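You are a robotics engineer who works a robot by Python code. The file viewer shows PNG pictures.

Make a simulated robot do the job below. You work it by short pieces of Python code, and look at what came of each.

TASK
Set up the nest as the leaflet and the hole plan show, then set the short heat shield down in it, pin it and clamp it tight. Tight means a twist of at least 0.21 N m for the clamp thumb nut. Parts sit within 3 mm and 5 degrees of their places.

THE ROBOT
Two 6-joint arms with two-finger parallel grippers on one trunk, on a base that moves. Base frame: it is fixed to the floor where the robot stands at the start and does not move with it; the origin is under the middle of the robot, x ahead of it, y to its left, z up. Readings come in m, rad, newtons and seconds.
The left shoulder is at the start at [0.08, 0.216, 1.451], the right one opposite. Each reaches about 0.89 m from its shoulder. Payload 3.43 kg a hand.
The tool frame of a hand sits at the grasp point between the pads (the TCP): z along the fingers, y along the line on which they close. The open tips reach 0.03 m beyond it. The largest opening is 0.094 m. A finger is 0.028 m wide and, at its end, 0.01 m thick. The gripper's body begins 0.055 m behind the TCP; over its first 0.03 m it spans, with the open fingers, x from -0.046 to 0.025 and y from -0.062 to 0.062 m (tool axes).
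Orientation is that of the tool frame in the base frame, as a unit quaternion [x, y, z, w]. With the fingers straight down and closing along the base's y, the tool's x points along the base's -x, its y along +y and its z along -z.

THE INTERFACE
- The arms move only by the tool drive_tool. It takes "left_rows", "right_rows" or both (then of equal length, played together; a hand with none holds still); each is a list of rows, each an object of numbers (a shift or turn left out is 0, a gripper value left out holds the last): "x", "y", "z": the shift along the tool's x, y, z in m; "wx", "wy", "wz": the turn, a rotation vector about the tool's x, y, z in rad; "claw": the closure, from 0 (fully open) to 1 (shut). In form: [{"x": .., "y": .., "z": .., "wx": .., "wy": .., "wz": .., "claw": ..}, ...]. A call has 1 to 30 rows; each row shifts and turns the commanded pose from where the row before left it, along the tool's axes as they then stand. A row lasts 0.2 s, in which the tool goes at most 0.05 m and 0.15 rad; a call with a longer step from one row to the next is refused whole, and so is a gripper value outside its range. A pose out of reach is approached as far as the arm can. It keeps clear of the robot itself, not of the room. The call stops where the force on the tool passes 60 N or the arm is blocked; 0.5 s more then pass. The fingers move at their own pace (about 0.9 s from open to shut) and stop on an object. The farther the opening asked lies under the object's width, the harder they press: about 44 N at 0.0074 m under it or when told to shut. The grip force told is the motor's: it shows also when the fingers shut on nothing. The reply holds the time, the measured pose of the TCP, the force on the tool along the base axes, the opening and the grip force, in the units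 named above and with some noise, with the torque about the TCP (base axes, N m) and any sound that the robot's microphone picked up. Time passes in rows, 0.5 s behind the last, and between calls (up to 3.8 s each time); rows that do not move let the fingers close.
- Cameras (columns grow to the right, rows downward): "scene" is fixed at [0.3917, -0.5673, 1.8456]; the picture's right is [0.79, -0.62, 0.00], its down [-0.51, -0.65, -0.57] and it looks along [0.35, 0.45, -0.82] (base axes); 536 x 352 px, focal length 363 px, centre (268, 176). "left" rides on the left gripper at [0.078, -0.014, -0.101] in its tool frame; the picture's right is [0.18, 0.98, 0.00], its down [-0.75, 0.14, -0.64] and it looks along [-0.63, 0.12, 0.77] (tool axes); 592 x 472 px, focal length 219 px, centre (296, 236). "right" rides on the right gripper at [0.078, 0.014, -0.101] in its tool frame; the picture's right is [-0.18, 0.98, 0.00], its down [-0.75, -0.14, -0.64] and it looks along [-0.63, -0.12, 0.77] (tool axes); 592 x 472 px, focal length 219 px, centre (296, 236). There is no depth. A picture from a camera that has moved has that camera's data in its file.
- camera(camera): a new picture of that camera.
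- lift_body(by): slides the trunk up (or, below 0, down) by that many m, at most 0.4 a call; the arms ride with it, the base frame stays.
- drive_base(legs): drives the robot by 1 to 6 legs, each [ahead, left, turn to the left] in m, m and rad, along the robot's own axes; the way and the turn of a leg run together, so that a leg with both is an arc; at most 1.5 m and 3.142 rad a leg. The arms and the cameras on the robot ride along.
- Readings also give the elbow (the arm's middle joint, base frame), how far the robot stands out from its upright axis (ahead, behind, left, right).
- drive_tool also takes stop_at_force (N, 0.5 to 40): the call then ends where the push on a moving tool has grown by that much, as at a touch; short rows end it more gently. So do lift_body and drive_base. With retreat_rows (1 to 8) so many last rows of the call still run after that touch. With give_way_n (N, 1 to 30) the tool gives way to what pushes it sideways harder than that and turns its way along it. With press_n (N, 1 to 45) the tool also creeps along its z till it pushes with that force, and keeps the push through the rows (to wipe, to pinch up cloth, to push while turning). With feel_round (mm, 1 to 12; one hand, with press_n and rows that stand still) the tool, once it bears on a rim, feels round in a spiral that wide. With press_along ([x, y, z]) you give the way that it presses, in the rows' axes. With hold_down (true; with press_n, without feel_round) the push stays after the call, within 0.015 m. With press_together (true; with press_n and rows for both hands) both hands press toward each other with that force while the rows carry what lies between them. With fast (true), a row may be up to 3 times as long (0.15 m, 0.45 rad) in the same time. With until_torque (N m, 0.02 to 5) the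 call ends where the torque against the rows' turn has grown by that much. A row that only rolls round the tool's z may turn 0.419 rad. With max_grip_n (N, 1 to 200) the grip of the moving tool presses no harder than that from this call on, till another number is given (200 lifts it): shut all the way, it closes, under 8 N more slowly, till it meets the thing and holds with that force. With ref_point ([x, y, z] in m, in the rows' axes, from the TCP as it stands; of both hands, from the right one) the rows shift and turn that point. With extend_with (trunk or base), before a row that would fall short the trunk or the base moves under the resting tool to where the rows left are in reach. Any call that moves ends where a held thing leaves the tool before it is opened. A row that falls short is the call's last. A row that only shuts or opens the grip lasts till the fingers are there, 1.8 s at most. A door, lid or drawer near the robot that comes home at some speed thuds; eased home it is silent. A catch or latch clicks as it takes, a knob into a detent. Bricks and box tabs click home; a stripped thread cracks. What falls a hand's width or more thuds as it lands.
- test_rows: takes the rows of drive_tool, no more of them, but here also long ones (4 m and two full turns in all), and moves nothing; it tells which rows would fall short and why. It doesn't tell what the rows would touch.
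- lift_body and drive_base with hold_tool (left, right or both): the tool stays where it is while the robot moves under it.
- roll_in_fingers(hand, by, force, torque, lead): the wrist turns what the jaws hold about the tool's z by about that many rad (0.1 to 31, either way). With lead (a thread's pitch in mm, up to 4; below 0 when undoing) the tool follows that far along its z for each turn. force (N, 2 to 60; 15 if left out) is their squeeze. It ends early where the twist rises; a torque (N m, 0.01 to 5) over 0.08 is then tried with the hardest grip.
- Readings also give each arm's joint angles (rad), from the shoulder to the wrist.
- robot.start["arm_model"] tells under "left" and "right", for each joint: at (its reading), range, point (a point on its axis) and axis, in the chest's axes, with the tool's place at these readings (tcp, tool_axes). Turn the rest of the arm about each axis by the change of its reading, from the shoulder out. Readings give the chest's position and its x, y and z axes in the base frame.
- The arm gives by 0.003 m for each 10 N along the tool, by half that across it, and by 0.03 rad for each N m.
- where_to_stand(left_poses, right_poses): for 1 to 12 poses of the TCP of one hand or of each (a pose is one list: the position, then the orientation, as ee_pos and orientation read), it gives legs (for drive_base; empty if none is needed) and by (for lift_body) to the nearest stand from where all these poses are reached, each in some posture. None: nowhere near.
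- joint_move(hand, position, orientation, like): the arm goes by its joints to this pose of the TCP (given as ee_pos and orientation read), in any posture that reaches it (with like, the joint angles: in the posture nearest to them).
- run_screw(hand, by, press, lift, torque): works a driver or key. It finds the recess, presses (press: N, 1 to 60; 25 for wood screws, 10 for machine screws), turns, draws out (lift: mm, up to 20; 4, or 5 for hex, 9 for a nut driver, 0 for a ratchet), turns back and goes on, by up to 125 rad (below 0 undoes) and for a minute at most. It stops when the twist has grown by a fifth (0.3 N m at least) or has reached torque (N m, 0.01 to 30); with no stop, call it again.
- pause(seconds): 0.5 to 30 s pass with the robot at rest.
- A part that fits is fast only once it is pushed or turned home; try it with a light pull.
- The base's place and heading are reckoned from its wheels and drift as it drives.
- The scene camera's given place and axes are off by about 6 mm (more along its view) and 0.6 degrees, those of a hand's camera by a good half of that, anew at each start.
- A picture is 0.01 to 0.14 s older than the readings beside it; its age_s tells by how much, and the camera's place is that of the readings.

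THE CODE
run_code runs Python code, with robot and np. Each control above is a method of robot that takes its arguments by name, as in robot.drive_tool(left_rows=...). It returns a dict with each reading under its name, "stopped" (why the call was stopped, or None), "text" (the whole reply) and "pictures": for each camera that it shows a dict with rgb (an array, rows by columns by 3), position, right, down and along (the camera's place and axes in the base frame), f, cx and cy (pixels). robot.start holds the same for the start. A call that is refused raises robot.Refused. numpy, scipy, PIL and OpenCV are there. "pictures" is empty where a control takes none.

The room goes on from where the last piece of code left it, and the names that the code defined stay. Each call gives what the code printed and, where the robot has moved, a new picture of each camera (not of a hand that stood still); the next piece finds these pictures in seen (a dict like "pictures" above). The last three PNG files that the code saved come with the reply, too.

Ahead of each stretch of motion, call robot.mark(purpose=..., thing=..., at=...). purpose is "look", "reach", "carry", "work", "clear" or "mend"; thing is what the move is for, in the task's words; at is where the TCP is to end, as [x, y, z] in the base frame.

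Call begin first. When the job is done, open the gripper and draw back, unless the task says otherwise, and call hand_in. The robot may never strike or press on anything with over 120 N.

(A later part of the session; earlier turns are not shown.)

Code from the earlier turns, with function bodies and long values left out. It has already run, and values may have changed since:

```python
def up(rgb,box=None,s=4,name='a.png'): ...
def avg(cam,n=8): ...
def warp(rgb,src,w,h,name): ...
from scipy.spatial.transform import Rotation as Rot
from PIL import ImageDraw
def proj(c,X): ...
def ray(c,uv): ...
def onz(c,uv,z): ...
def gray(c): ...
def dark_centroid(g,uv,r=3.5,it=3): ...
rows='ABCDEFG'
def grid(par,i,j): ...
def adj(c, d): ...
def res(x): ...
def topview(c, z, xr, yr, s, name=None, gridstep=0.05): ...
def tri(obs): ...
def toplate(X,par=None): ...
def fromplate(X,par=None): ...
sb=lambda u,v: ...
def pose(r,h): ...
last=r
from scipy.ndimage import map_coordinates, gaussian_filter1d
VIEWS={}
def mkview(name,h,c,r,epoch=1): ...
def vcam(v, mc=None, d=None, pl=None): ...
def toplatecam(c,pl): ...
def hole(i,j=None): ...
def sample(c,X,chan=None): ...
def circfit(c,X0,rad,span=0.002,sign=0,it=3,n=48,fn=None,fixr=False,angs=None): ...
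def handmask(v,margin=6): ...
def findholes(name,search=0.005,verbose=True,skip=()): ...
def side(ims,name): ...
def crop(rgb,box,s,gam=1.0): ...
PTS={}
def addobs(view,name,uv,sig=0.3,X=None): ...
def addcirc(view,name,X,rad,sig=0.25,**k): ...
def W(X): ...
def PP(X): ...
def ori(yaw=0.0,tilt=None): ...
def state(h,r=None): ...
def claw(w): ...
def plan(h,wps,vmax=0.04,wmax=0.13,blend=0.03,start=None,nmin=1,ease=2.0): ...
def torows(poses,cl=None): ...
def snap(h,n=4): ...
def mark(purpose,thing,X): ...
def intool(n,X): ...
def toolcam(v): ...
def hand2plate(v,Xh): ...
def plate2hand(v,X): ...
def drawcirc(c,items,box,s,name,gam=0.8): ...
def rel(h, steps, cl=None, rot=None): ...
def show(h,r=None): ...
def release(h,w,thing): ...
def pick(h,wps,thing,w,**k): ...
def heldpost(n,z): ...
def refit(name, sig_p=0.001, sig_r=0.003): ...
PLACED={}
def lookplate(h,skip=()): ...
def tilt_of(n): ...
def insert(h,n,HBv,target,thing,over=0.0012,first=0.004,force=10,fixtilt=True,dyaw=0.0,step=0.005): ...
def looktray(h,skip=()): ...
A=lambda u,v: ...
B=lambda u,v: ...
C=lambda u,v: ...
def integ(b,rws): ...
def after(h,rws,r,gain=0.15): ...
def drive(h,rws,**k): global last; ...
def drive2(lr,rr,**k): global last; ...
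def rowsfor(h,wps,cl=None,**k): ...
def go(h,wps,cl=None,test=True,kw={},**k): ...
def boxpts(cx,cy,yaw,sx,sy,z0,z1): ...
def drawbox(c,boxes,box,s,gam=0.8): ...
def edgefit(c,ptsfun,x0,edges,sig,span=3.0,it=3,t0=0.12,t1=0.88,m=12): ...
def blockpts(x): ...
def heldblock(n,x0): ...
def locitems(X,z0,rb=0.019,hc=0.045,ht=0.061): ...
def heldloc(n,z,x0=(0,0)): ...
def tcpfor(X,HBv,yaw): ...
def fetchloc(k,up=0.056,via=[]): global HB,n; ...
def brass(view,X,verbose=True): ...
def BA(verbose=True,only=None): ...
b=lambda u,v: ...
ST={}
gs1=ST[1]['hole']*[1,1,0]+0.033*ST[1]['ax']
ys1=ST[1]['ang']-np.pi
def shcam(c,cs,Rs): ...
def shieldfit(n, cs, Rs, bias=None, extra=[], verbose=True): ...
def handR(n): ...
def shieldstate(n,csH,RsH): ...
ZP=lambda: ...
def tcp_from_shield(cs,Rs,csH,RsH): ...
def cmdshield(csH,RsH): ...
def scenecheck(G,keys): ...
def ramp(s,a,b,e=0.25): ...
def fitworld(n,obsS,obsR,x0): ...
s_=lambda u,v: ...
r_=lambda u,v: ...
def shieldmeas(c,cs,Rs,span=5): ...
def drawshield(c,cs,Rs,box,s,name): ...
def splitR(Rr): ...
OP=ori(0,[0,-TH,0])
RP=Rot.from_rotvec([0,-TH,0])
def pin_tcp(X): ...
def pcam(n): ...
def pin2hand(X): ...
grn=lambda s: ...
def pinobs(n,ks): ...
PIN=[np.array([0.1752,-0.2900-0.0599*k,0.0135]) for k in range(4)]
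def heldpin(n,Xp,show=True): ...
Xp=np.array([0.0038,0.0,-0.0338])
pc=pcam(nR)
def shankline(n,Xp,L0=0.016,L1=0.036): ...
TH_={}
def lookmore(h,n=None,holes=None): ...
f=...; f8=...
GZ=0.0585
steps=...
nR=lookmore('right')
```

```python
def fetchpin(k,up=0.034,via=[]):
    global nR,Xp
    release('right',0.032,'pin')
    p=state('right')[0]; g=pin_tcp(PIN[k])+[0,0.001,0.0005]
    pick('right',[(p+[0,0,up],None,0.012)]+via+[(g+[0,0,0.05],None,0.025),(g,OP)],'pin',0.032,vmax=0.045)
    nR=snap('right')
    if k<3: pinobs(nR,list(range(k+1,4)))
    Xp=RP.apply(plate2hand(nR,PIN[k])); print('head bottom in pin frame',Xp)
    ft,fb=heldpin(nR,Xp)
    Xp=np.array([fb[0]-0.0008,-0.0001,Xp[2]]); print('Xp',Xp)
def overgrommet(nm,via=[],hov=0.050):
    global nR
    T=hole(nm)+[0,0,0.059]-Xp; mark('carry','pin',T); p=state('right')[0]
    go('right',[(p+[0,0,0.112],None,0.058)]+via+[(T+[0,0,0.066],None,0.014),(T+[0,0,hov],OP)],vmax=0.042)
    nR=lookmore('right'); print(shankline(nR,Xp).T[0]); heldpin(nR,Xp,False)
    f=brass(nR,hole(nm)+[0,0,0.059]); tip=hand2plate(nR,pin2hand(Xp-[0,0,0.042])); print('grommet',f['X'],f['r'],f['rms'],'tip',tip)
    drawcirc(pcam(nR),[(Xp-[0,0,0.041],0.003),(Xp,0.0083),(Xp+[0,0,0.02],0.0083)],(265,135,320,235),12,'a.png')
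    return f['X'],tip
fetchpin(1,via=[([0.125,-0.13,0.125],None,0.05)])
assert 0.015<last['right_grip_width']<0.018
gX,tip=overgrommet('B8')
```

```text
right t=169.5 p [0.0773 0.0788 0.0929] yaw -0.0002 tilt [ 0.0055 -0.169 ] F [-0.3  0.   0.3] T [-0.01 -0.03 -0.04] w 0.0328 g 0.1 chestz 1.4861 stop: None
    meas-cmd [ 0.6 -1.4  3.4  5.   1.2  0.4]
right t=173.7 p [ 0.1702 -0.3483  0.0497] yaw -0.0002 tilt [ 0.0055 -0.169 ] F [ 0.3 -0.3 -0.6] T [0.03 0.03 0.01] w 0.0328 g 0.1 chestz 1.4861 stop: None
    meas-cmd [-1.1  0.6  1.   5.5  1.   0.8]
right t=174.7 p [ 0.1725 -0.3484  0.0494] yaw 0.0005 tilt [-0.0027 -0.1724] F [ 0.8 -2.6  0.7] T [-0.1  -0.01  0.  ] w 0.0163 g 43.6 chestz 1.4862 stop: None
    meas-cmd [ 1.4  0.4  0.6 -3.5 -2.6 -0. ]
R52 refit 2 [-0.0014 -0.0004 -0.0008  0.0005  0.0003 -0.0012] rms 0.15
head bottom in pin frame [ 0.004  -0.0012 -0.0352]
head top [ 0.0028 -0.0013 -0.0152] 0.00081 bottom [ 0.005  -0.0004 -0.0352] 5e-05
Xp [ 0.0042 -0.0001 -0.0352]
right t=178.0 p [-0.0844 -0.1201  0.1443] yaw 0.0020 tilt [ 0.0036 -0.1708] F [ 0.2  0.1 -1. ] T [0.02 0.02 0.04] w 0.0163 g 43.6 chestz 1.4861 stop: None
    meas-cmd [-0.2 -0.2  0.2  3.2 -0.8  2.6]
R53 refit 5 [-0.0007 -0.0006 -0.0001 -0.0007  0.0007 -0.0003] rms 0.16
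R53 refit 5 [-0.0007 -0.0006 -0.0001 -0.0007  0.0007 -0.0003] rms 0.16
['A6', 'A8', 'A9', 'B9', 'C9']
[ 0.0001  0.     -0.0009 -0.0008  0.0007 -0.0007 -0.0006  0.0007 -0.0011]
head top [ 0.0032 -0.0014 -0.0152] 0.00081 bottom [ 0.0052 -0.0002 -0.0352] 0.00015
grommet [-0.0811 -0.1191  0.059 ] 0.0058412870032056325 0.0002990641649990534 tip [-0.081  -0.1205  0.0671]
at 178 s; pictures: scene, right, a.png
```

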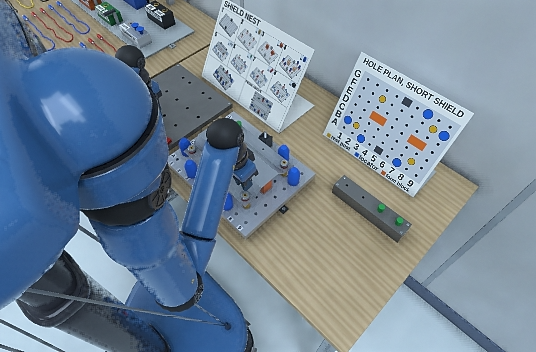

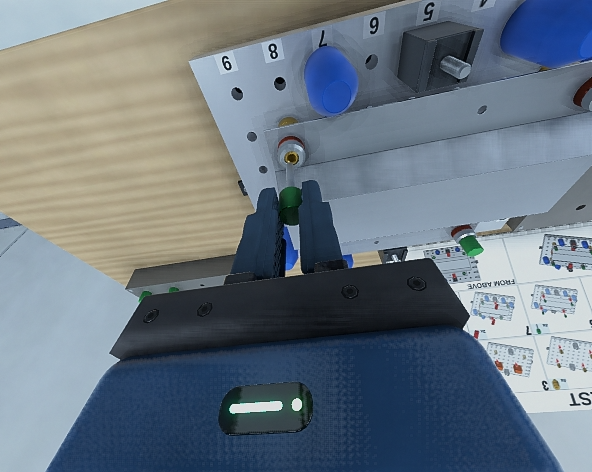

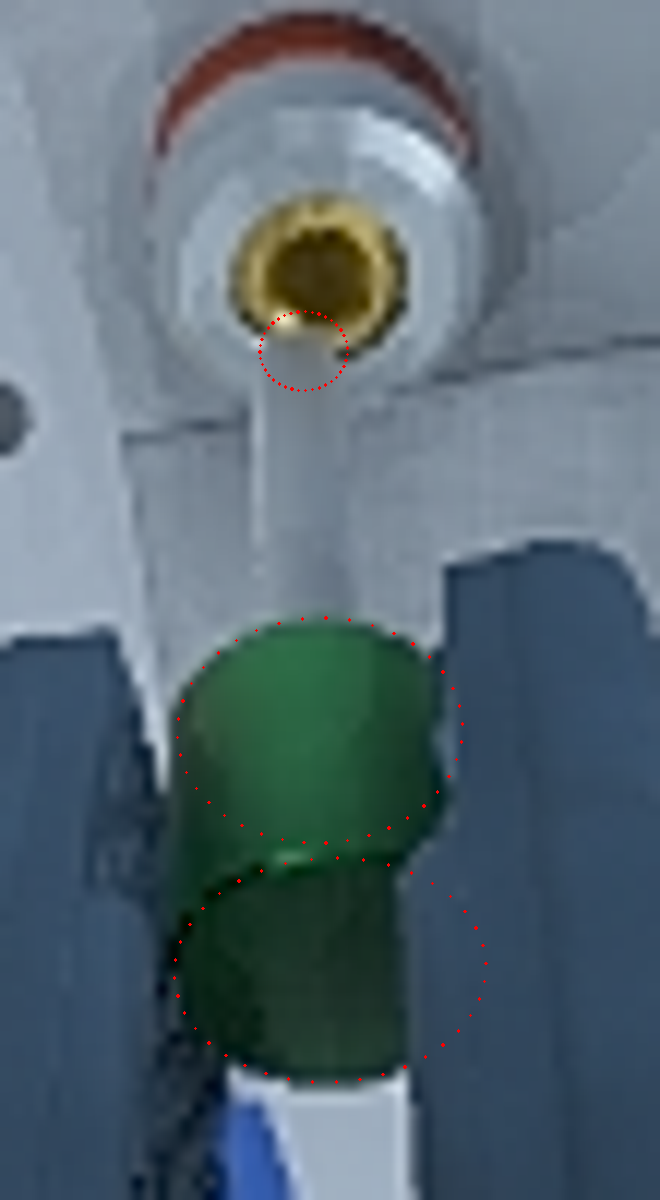

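```python
def pinin(nm,gX,tip,ease=0.8):
    global nR
    head=hand2plate(nR,pin2hand(Xp)); d=gX-tip; e=np.clip((hole(nm)-gX)*ease,-0.0012,0.0012); depth=head[2]-0.059+0.002
    rest=depth-0.003-0.030; m=int(np.ceil(rest/0.0046))
    steps=[(d[0],d[1],-0.003)]+[(0,0,-0.005)]*4+[(e[0]/2,e[1]/2,-0.005)]*2+[(0,0,-rest/m)]*m+[(0,0,0)]*2
    mark('work','pin',hole(nm)+[0,0,0.059]-Xp)
    r=drive('right',rel('right',steps),stop_at_force=8)
    nR=lookmore('right'); hd=hand2plate(nR,pin2hand(Xp)); print('head',hd); heldpin(nR,Xp,False)
    up(VIEWS[nR]['rgb'],(255,150,335,250),7,'b.png'); return hd
hd=pinin('B8',gX,tip-[0,0.0002,0])
```

```text
right t=181.0 p [-0.0829 -0.119   0.0937] yaw 0.0020 tilt [ 0.0035 -0.1728] F [-0.3 -1.2  5.4] T [ 0.01 -0.02 -0.06] w 0.0163 g 43.9 chestz 1.4863 stop: None
    meas-cmd [ 0.6  0.2  1.6  2.6 -2.7  2.2]
R54 refit 4 [-0.001  -0.      0.0002  0.0006  0.0009 -0.0013] rms 0.16
R54 refit 4 [-0.001  -0.      0.0002  0.0006  0.0009 -0.0013] rms 0.16
['A6', 'A8', 'A9', 'B9']
head [-0.0796 -0.1188  0.0587]
head top [ 0.0033 -0.001  -0.0152] 0.00079 bottom [ 0.005  -0.0002 -0.0352] 0.0001
at 181 s; pictures: scene, right, b.png
```

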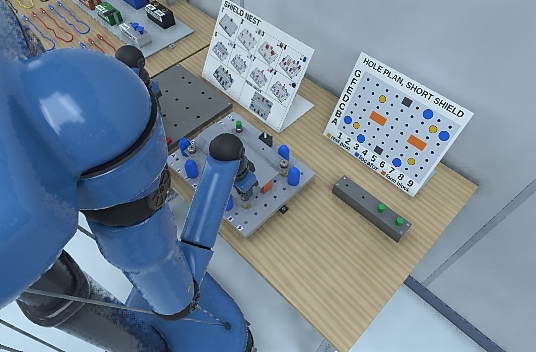

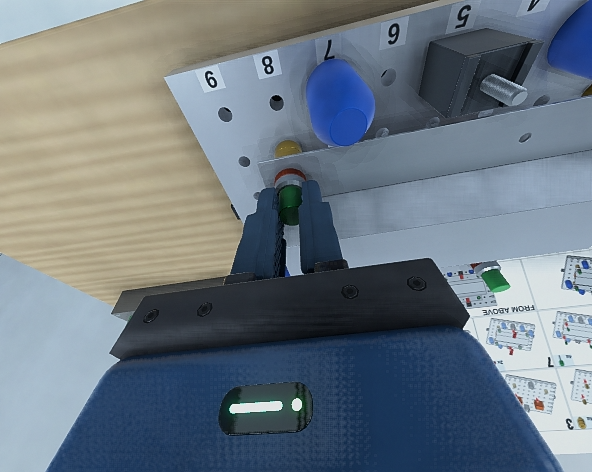

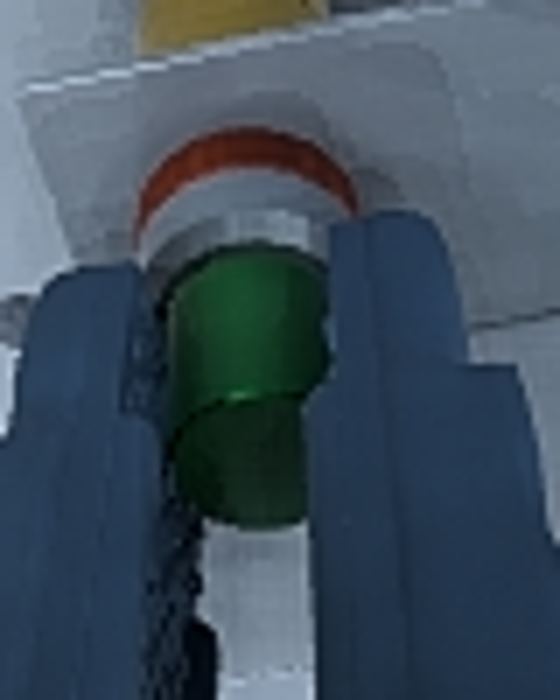

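```python
fetchpin(2,up=0.036)
assert 0.015<last['right_grip_width']<0.018
gX,tip=overgrommet('B2')
```

```text
right t=182.2 p [-0.0828 -0.119   0.0934] yaw 0.0020 tilt [ 0.0037 -0.1688] F [-1.   0.1 -0.1] T [ 0.04 -0.02 -0.04] w 0.0325 g 0.1 chestz 1.4865 stop: None
    meas-cmd [0.7 0.2 1.3 2.9 1.3 2.2]
right t=185.9 p [ 0.173  -0.4089  0.0486] yaw 0.0020 tilt [ 0.0037 -0.1688] F [ 0.2 -0.3  0.3] T [-0.01  0.01  0.  ] w 0.0325 g 0.0 chestz 1.4866 stop: None
    meas-cmd [ 1.7 -0.1 -0.1  3.3  1.2  2.6]
right t=186.6 p [ 0.1731 -0.409   0.0487] yaw 0.0020 tilt [ 0.0037 -0.1688] F [-0.3 -0.1 -0.8] T [-0.02 -0.01  0.01] w 0.0166 g 43.9 chestz 1.4865 stop: None
    meas-cmd [ 1.5 -0.2  0.1  2.8  1.   2.2]
R55 refit 1 [-0.001  -0.     -0.001   0.0005  0.0002 -0.0005] rms 0.24
head bottom in pin frame [ 0.0031 -0.0011 -0.0342]
head top [ 0.002  -0.0009 -0.0142] 0.00081 bottom [ 0.0041 -0.0002 -0.0342] 0.0001
Xp [ 0.0033 -0.0001 -0.0342]
right t=191.2 p [-0.0841  0.1204  0.1427] yaw 0.0020 tilt [ 0.0037 -0.1688] F [ 0.3  0.2 -0.2] T [-0.01  0.01  0.01] w 0.0166 g 44.0 chestz 1.4866 stop: None
    meas-cmd [-0.8  0.3 -0.5  3.3  1.2  2.6]
R56 refit 5 [-0.0015  0.      0.0002  0.0002  0.0014 -0.0006] rms 0.19
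R56 refit 5 [-0.0015  0.      0.0002  0.0002  0.0014 -0.0006] rms 0.19
['A1', 'A2', 'A4', 'D1', 'screwR']
[-0.0004 -0.0004 -0.0002 -0.0007  0.0009 -0.0005 -0.0004  0.0001  0.0002]
head top [ 0.0023 -0.0006 -0.0142] 0.00075 bottom [ 0.0043 -0.     -0.0342] 0.00019
grommet [-0.0803  0.121   0.059 ] 0.0058381900861221026 0.0001388499072271039 tip [-0.0823  0.1208  0.0667]
at 191 s; pictures: scene, right, a.png
```

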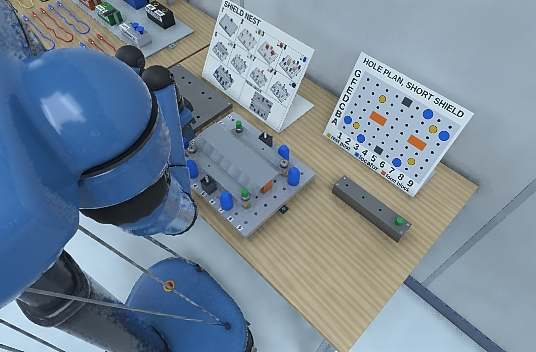

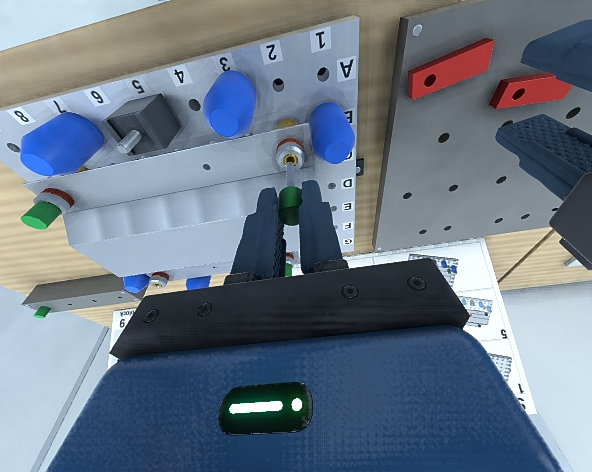

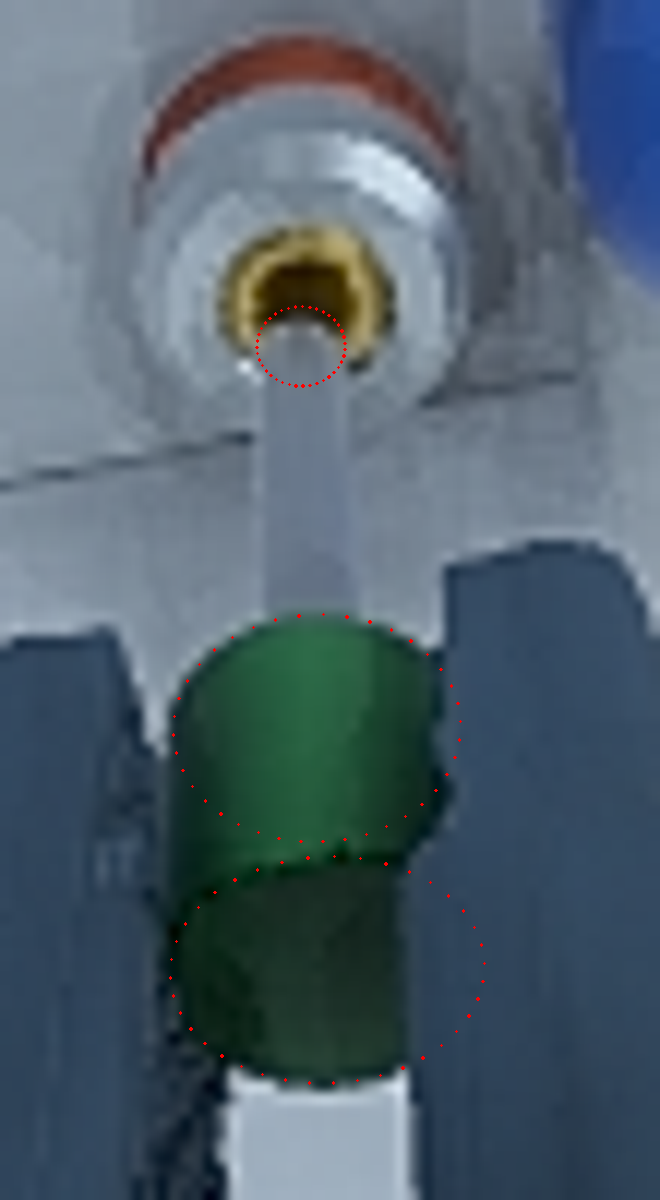

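```python
nB2=nR
hd=pinin('B2',gX,tip-[0,0.0001,0],ease=0.3)
assert abs(hd[2]-0.059)<0.0012
fetchpin(3,up=0.036)
assert 0.015<last['right_grip_width']<0.018
gX,tip=overgrommet('F8')
```

```text
right t=194.1 p [-0.0829  0.1206  0.0937] yaw 0.0020 tilt [ 0.0037 -0.1688] F [-0.6 -0.7  2.3] T [-0.01  0.05  0.03] w 0.0166 g 43.6 chestz 1.4866 stop: None
    meas-cmd [-1.7  0.6  2.3  2.8  1.   2.2]
R57 refit 5 [ 0.0005 -0.0003 -0.0009  0.0008 -0.0005  0.0004] rms 0.33
R57 refit 5 [ 0.0005 -0.0003 -0.0009  0.0008 -0.0005  0.0004] rms 0.33
['A1', 'A2', 'A4', 'D1', 'screwR']
head [-0.0792  0.1203  0.0586]
head top [ 0.0025 -0.0006 -0.0142] 0.00074 bottom [ 0.0039  0.0001 -0.0342] 0.00015
right t=195.0 p [-0.0811  0.1201  0.0934] yaw 0.0020 tilt [ 0.0037 -0.1688] F [-0.2 -0.5 -0.2] T [0.   0.   0.02] w 0.0324 g 0.1 chestz 1.4865 stop: None
    meas-cmd [0.4 0.1 1.6 2.4 0.9 1.9]
right t=199.8 p [ 0.1713 -0.4702  0.0475] yaw 0.0020 tilt [ 0.0037 -0.1688] F [ 1.3 -0.4  0.9] T [ 0.    0.02 -0.02] w 0.0324 g 0.0 chestz 1.4866 stop: None
    meas-cmd [-0.  -1.5 -1.2  3.3  1.2  2.6]
right t=200.5 p [ 0.1711 -0.4701  0.048 ] yaw 0.0020 tilt [ 0.0037 -0.1688] F [ 1.1 -0.5  0.5] T [-0.04  0.01  0.  ] w 0.0165 g 43.5 chestz 1.4865 stop: None
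    meas-cmd [-0.2 -1.2 -0.5  2.8  1.   2.2]
head bottom in pin frame [ 0.0041  0.0002 -0.0345]
head top [ 0.004  -0.001  -0.0145] 0.00084 bottom [ 0.0059 -0.0005 -0.0345] 0.0001
Xp [ 0.0051 -0.0001 -0.0345]
right t=204.0 p [ 0.0747 -0.1182  0.143 ] yaw 0.0022 tilt [ 0.0017 -0.1687] F [-0.9 -0.6  0.1] T [ 0.02 -0.   -0.01] w 0.0165 g 43.6 chestz 1.4865 stop: None
    meas-cmd [-0.2  1.7 -0.5  1.3  1.3  2.4]
R59 refit 2 [-0.0006 -0.0008  0.0001 -0.001   0.0008  0.0001] rms 0.06
R59 refit 2 [-0.0006 -0.0008  0.0001 -0.001   0.0008  0.0001] rms 0.06
['D9', 'E9']
[-0.0004 -0.0004 -0.0004 -0.0005 -0.0005 -0.0005 -0.0005  0.0011 -0.0007]
head top [ 0.0041 -0.0013 -0.0145] 0.0009 bottom [ 0.0064 -0.0001 -0.0345] 0.00038
grommet [ 0.0796 -0.1195  0.059 ] 0.005693823121644959 0.0007544495667414906 tip [ 0.079  -0.1189  0.0666]
at 204 s; pictures: scene, right, b.png, a.png
```

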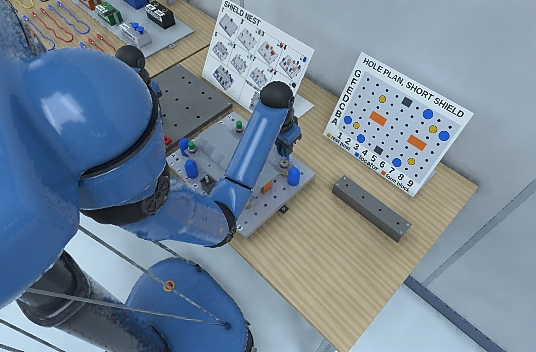

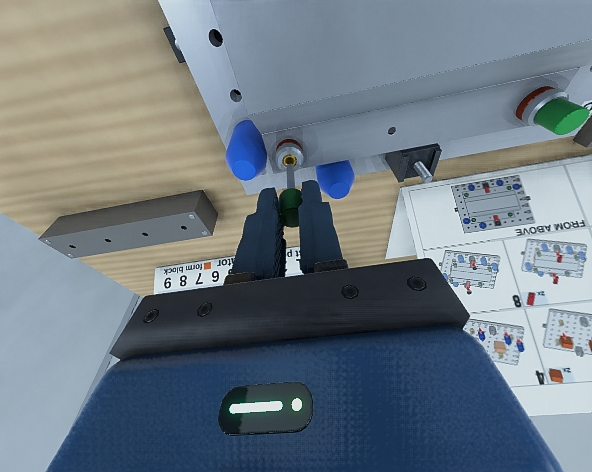

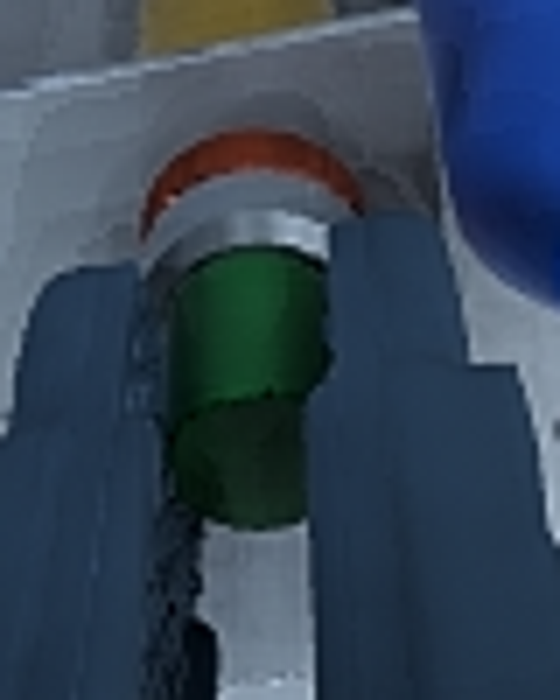

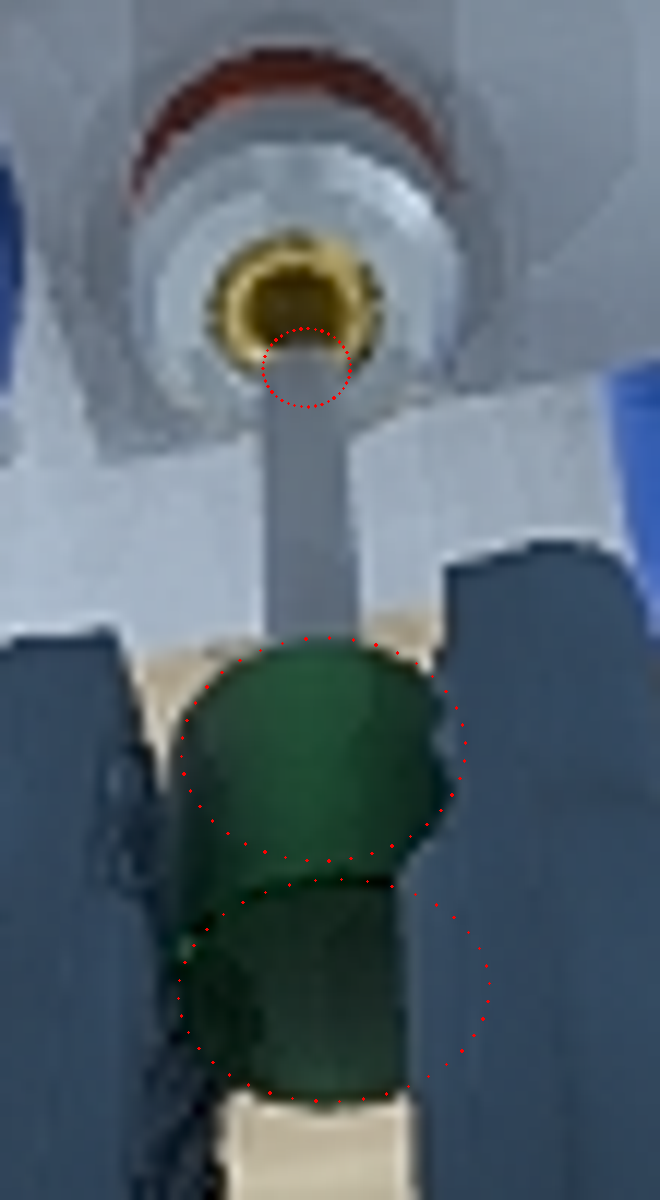

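```python
nF8p=nR
hd=pinin('F8',gX,tip+[0.0002,-0.0003,0],ease=0.3)
im=crop(VIEWS[nR]['rgb'],(440,170,592,430),6).rotate(180); 
im2=crop(VIEWS[nF8p]['rgb'],(430,160,592,420),6).rotate(180); side([im,im2],'a.png')
im=crop(VIEWS['L16']['rgb'],(0,190,190,440),6).rotate(180); im.save('c.png')
```

```text
right t=207.0 p [ 0.0759 -0.1208  0.093 ] yaw 0.0020 tilt [ 0.0035 -0.1728] F [-0.4 -1.6  2.5] T [ 0.05 -0.01  0.  ] w 0.0165 g 43.6 chestz 1.4866 stop: None
    meas-cmd [ 0.5 -0.6  1.2  2.9 -3.   2.2]
[]
head [ 0.0811 -0.1207  0.0585]
head top [ 0.0037 -0.0014 -0.0145] 0.00085 bottom [ 0.0056 -0.0006 -0.0345] 0.00035
at 207 s; pictures: scene, right, b.png, a.png, c.png
```

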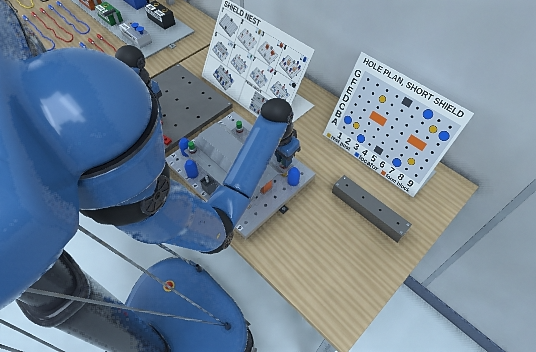

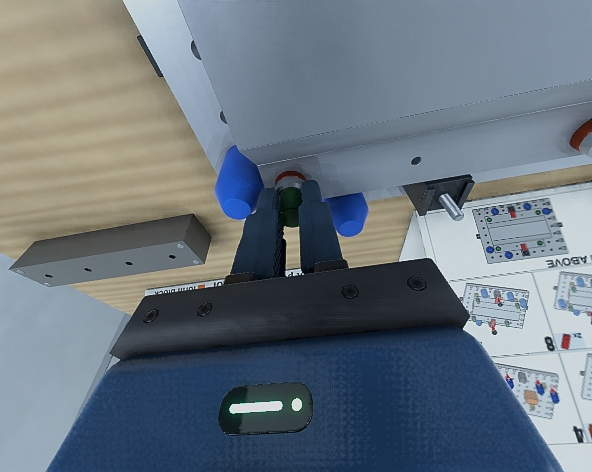

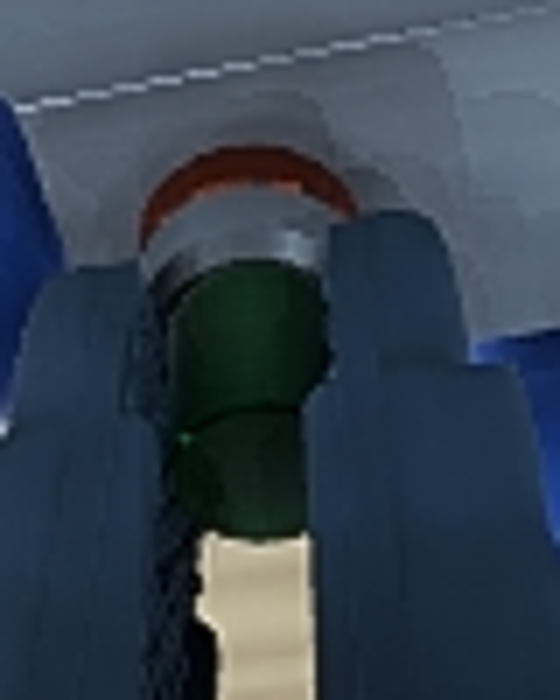

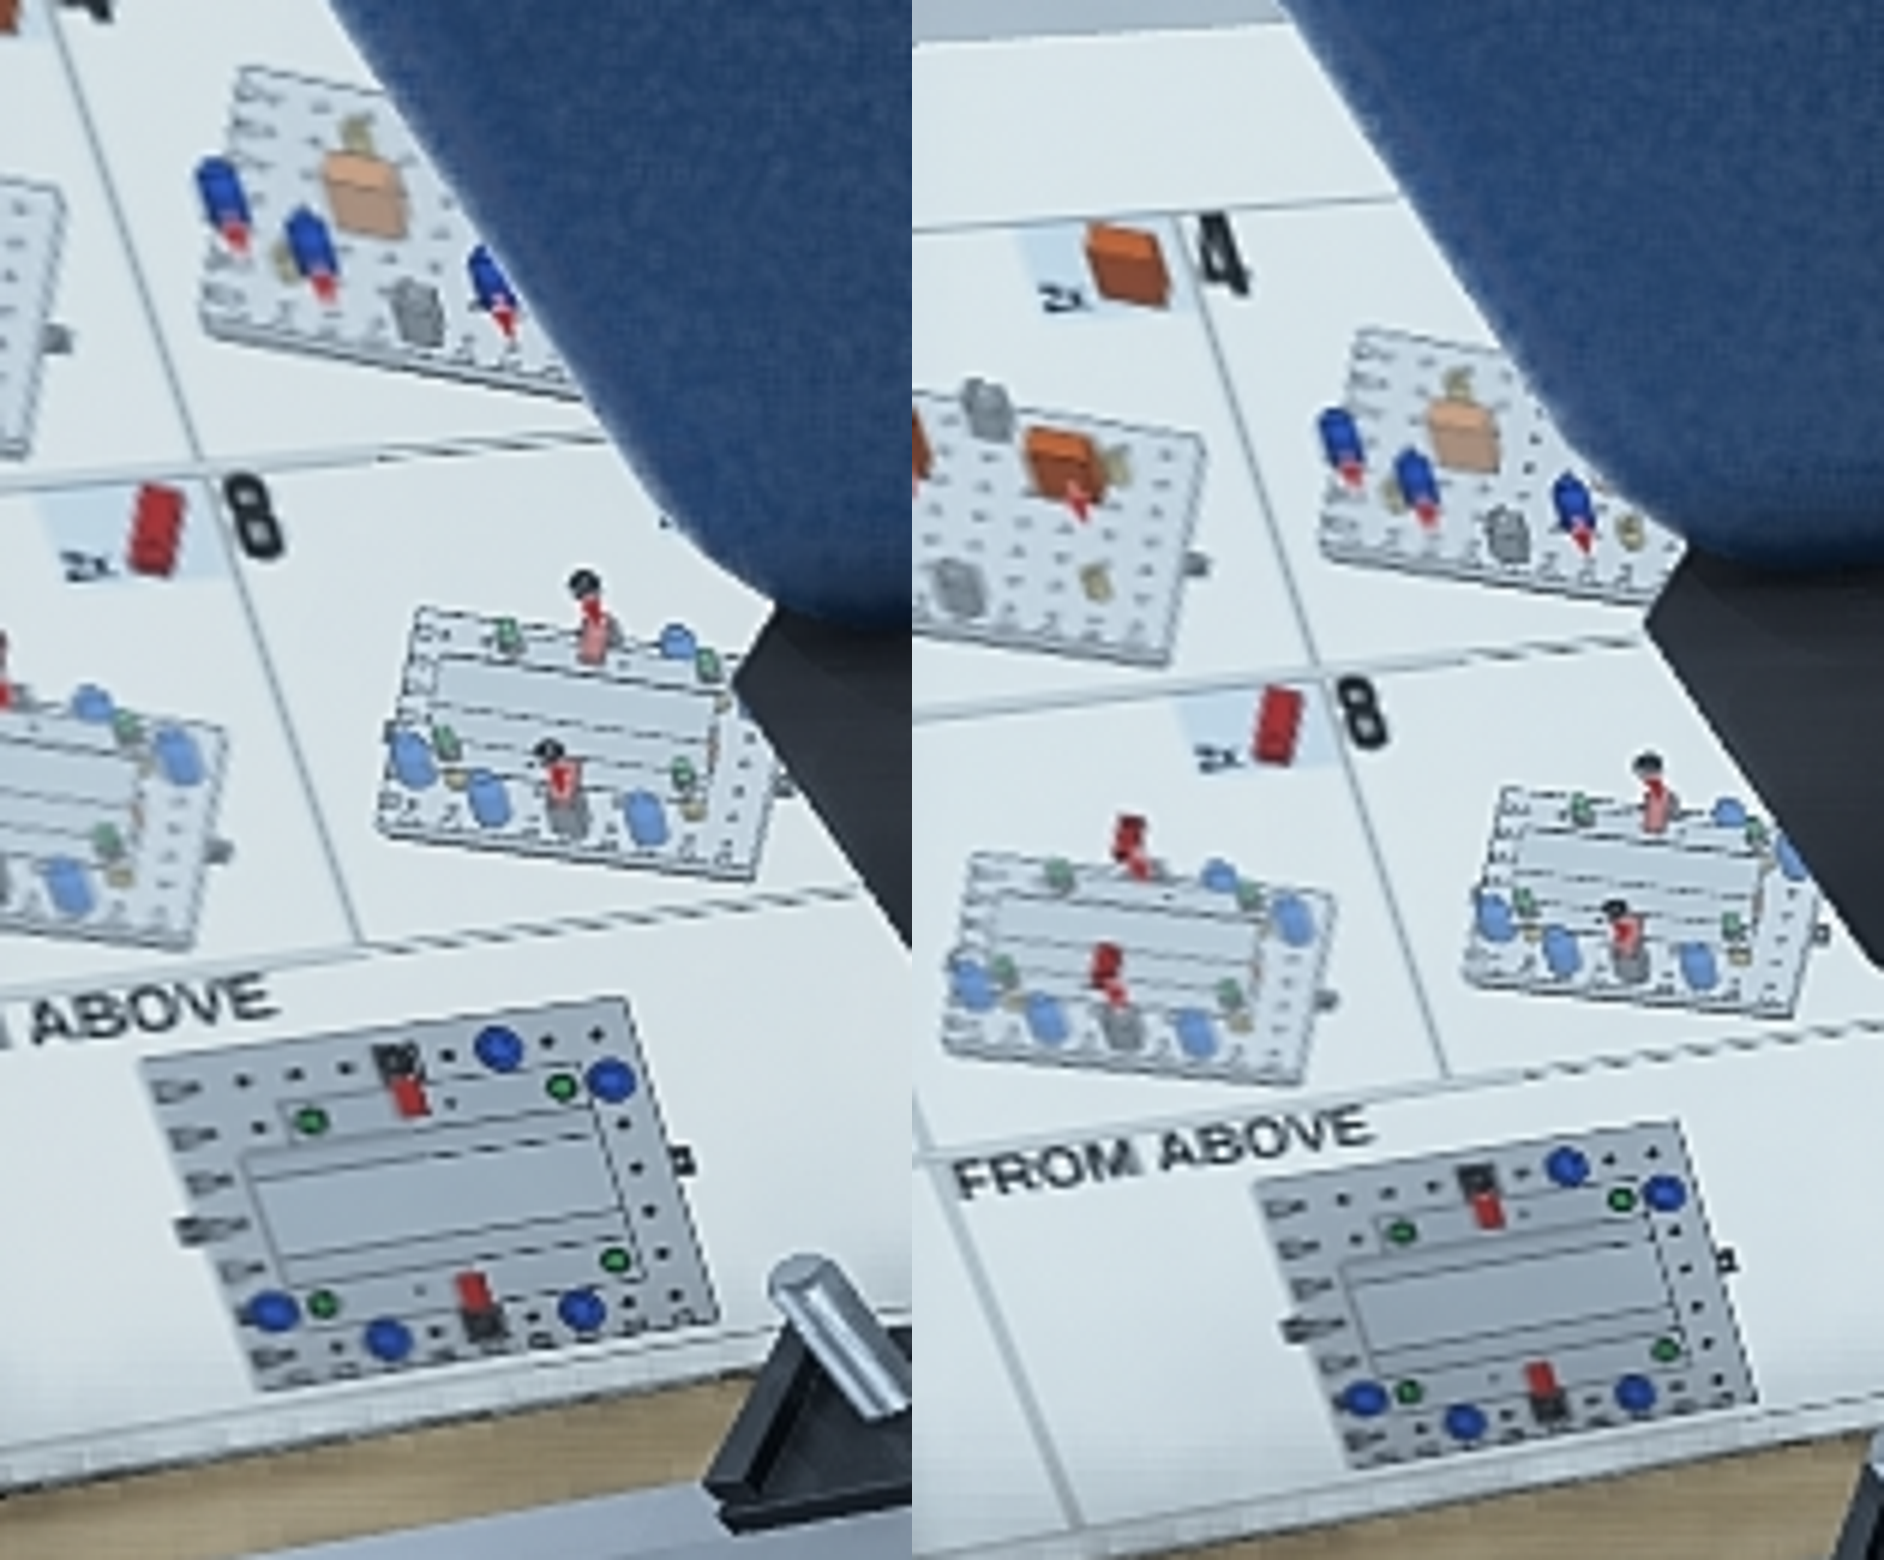

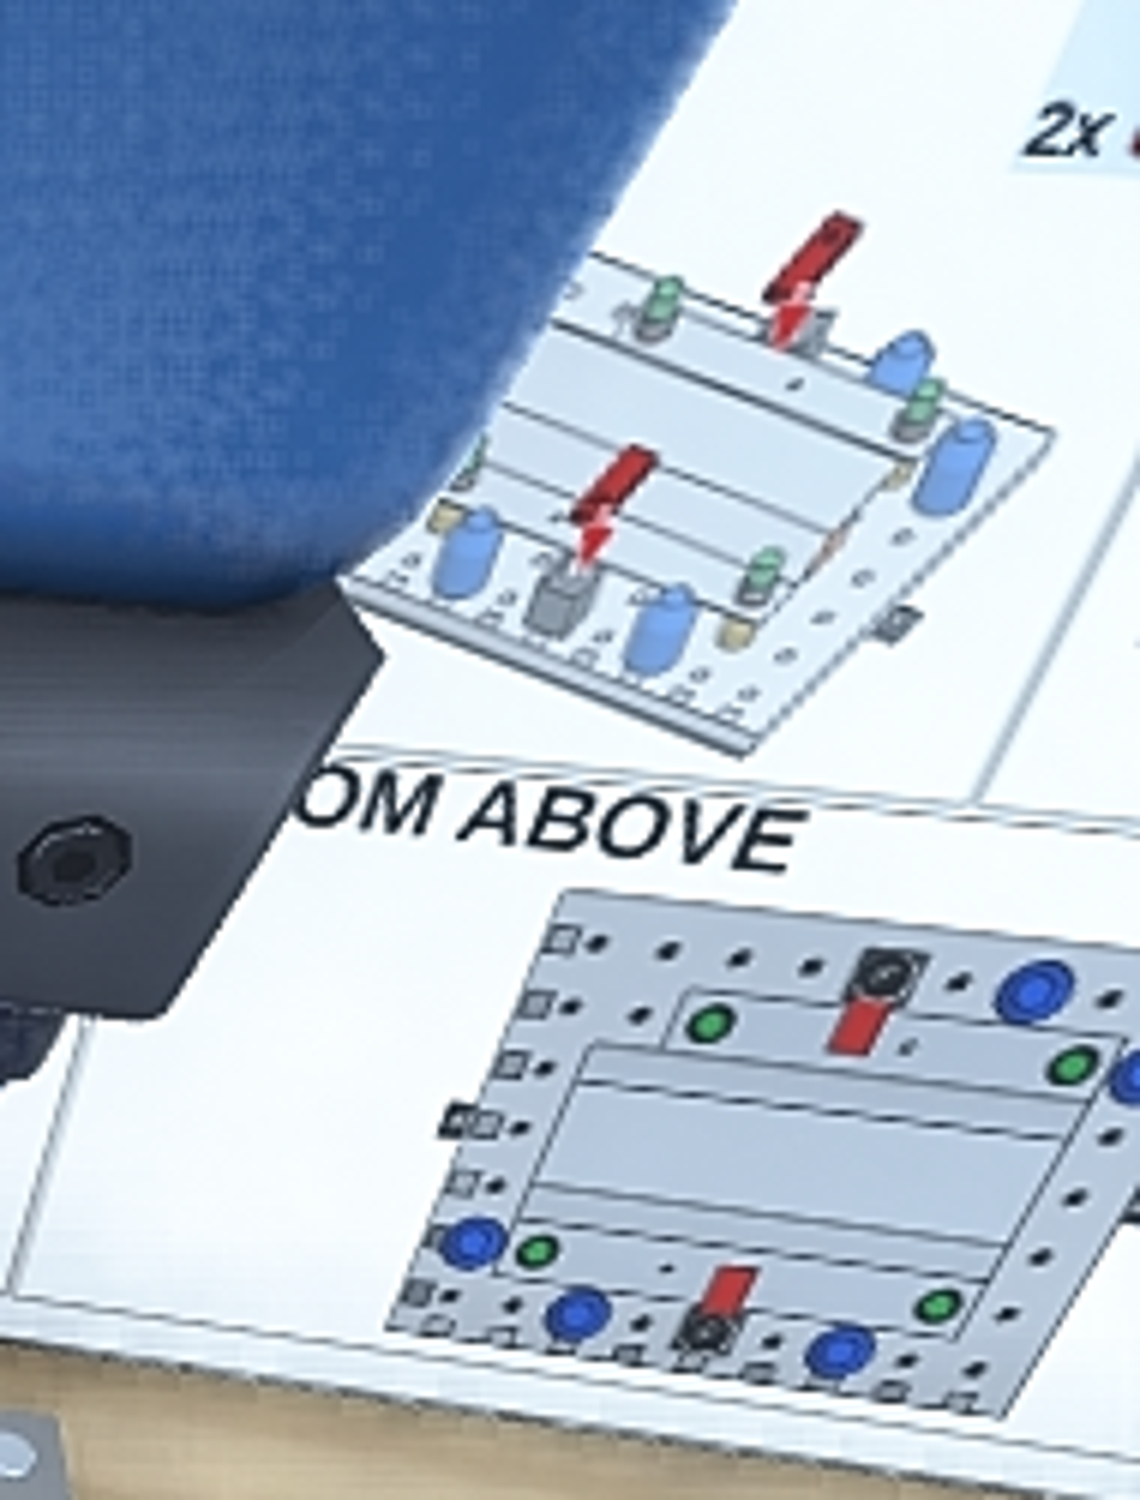

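```python
release('right',0.032,'pin')
p=state('right')[0]
mark('reach','clamp strap',gs1+[0,0,0.0203])
rr=rowsfor('right',[(p+[0,0,0.04],None,0.014),([0.0,-0.31,0.13],OP)])
lr=rowsfor('left',[(gs1+[0,0,0.0205],ori(ys1))],cl=claw(0.036),vmax=0.022,nmin=len(rr))
drive2(lr,rr)
drive('left',[{'claw':1.0}])
n=snap('left'); c=vcam(n)
for nm,rad in [('strap2',0.0048)]:
    f=circfit(c,PTS[nm],rad,span=0.0025,sign=1); print(f['X']-PTS[nm])
def strappts(x):
    # x: hole centre on top face (3), yaw of the long end
    B0=boxpts(0.0165,0,0,0.0622,0.0218,-0.012,0); return Rot.from_rotvec([x[4],x[5],0]).apply(Rot.from_euler('z',x[3]).apply(B0))+x[:3]
def heldstrap(n,x0):
    tc=toolcam(n); f=circfit(tc,x0[:3],0.0048,span=0.0025,sign=1)
    x=np.array(x0,float); x[:2]=f['X'][:2]; print('hole',f['X'],f['r'],f['rms'])
    im=drawbox(tc,[strappts(x)],(240,130,360,290),7); d=ImageDraw.Draw(im); a=np.linspace(0,6.283,24)
    for u,v in (proj(tc,f['X']+0.0048*np.stack([np.cos(a),np.sin(a),0*a],1))-[240,130])*7: d.ellipse([u-1,v-1,u+1,v+1],fill='yellow')
    im.save('a.png'); return x
xs=np.r_[plate2hand(n,ST[1]['hole']),np.pi,0,0]; print(xs); xs=heldstrap(n,xs)
```

```text
right t=207.8 p [ 0.076  -0.1207  0.0925] yaw 0.0020 tilt [ 0.0035 -0.1728] F [-0.  -0.3  0.1] T [-0.03  0.01  0.  ] w 0.0325 g 0.0 chestz 1.4865 stop: None
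    meas-cmd [ 0.6 -0.4  0.5  2.5 -2.5  1.9]
left t=210.2 p [-0.103   0.2871  0.0193] yaw -1.3941 tilt [0.0013 0.0043] F [-0.7  0.5  0.3] T [-0.   -0.01  0.  ] w 0.0361 g 0.1 chestz 1.4866 stop: None
    meas-cmd [-0.3  0.2 -1.2  1.3  4.3 -4.1]
right t=210.2 p [-0.0001 -0.3115  0.1315] yaw 0.0039 tilt [ 0.0056 -0.1729] F [-0.1  0.  -0.4] T [ 0.02 -0.02  0.01] w 0.0325 g 0.0 chestz 1.4866 stop: None
    meas-cmd [-0.1 -1.5  1.5  4.9 -2.9  4.7]
left t=210.9 p [-0.1028  0.2872  0.0191] yaw -1.3941 tilt [0.0013 0.0043] F [0.5 0.2 1.1] T [ 0.    0.03 -0.05] w 0.0209 g 43.9 chestz 1.4866 stop: None
    meas-cmd [-0.   0.3 -1.2  1.1  3.6 -3.5]
[-0.001   0.0003  0.    ]
[ 0.0334  0.0002 -0.0192  3.1416  0.      0.    ]
hole [ 0.0329  0.0008 -0.0192] 0.004023161340581175 0.0006635433064032431
at 211 s; pictures: scene, right, left, a.png
```

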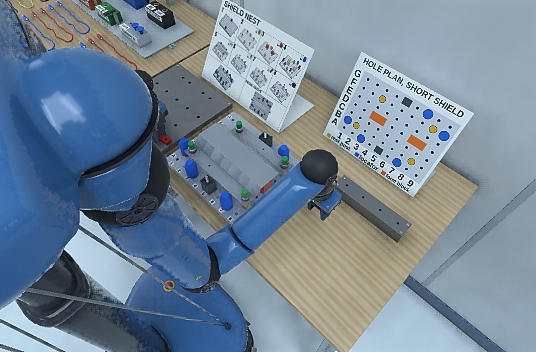

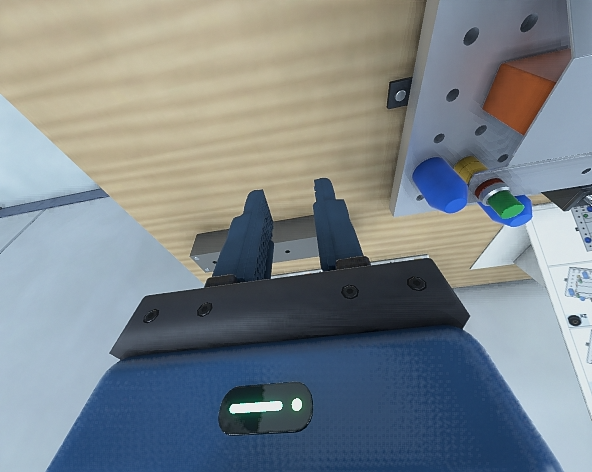

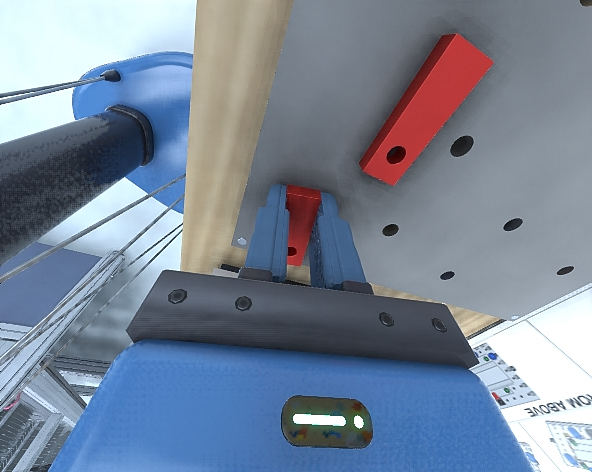

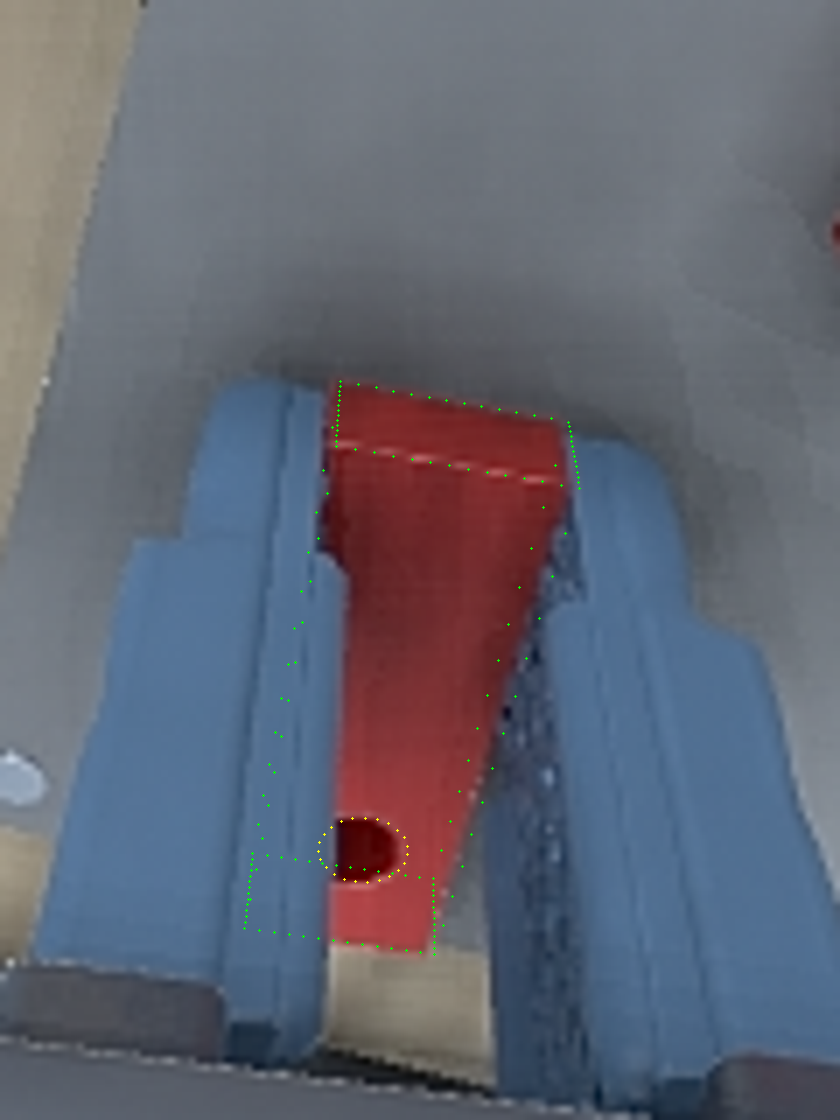

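```python
HS=np.array([0.0329,0.0001,-0.0312])   # hole, underside
T=np.array([0.12,0,0.042])-HS; mark('carry','clamp strap',T); p=state('left')[0]
go('left',[(p+[0,0,0.075],ori(ys1),0.04),([0.035,0.2,0.12],None,0.05),([0.08,0.08,0.126],ori(0),0.03),(T+[0,0,0.05],None,0.016),(T+[0,0,0.030],ori(0))],vmax=0.04)
n=snap('left'); nR=snap('right')
up(VIEWS[n]['rgb'],(60,100,540,300),3.3,'a.png')
up(VIEWS[nR]['rgb'],(470,130,592,260),9,'b.png')
```

```text
left t=215.1 p [ 0.0861 -0.0007  0.1027] yaw -0.0042 tilt [0.0061 0.0016] F [-0.4  0.3 -0.6] T [ 0.01  0.02 -0.04] w 0.0206 g 44.2 chestz 1.4866 stop: None
    meas-cmd [-1.  -0.6 -0.5  6.1  1.6 -4.2]
at 215 s; pictures: scene, left, a.png, b.png
```

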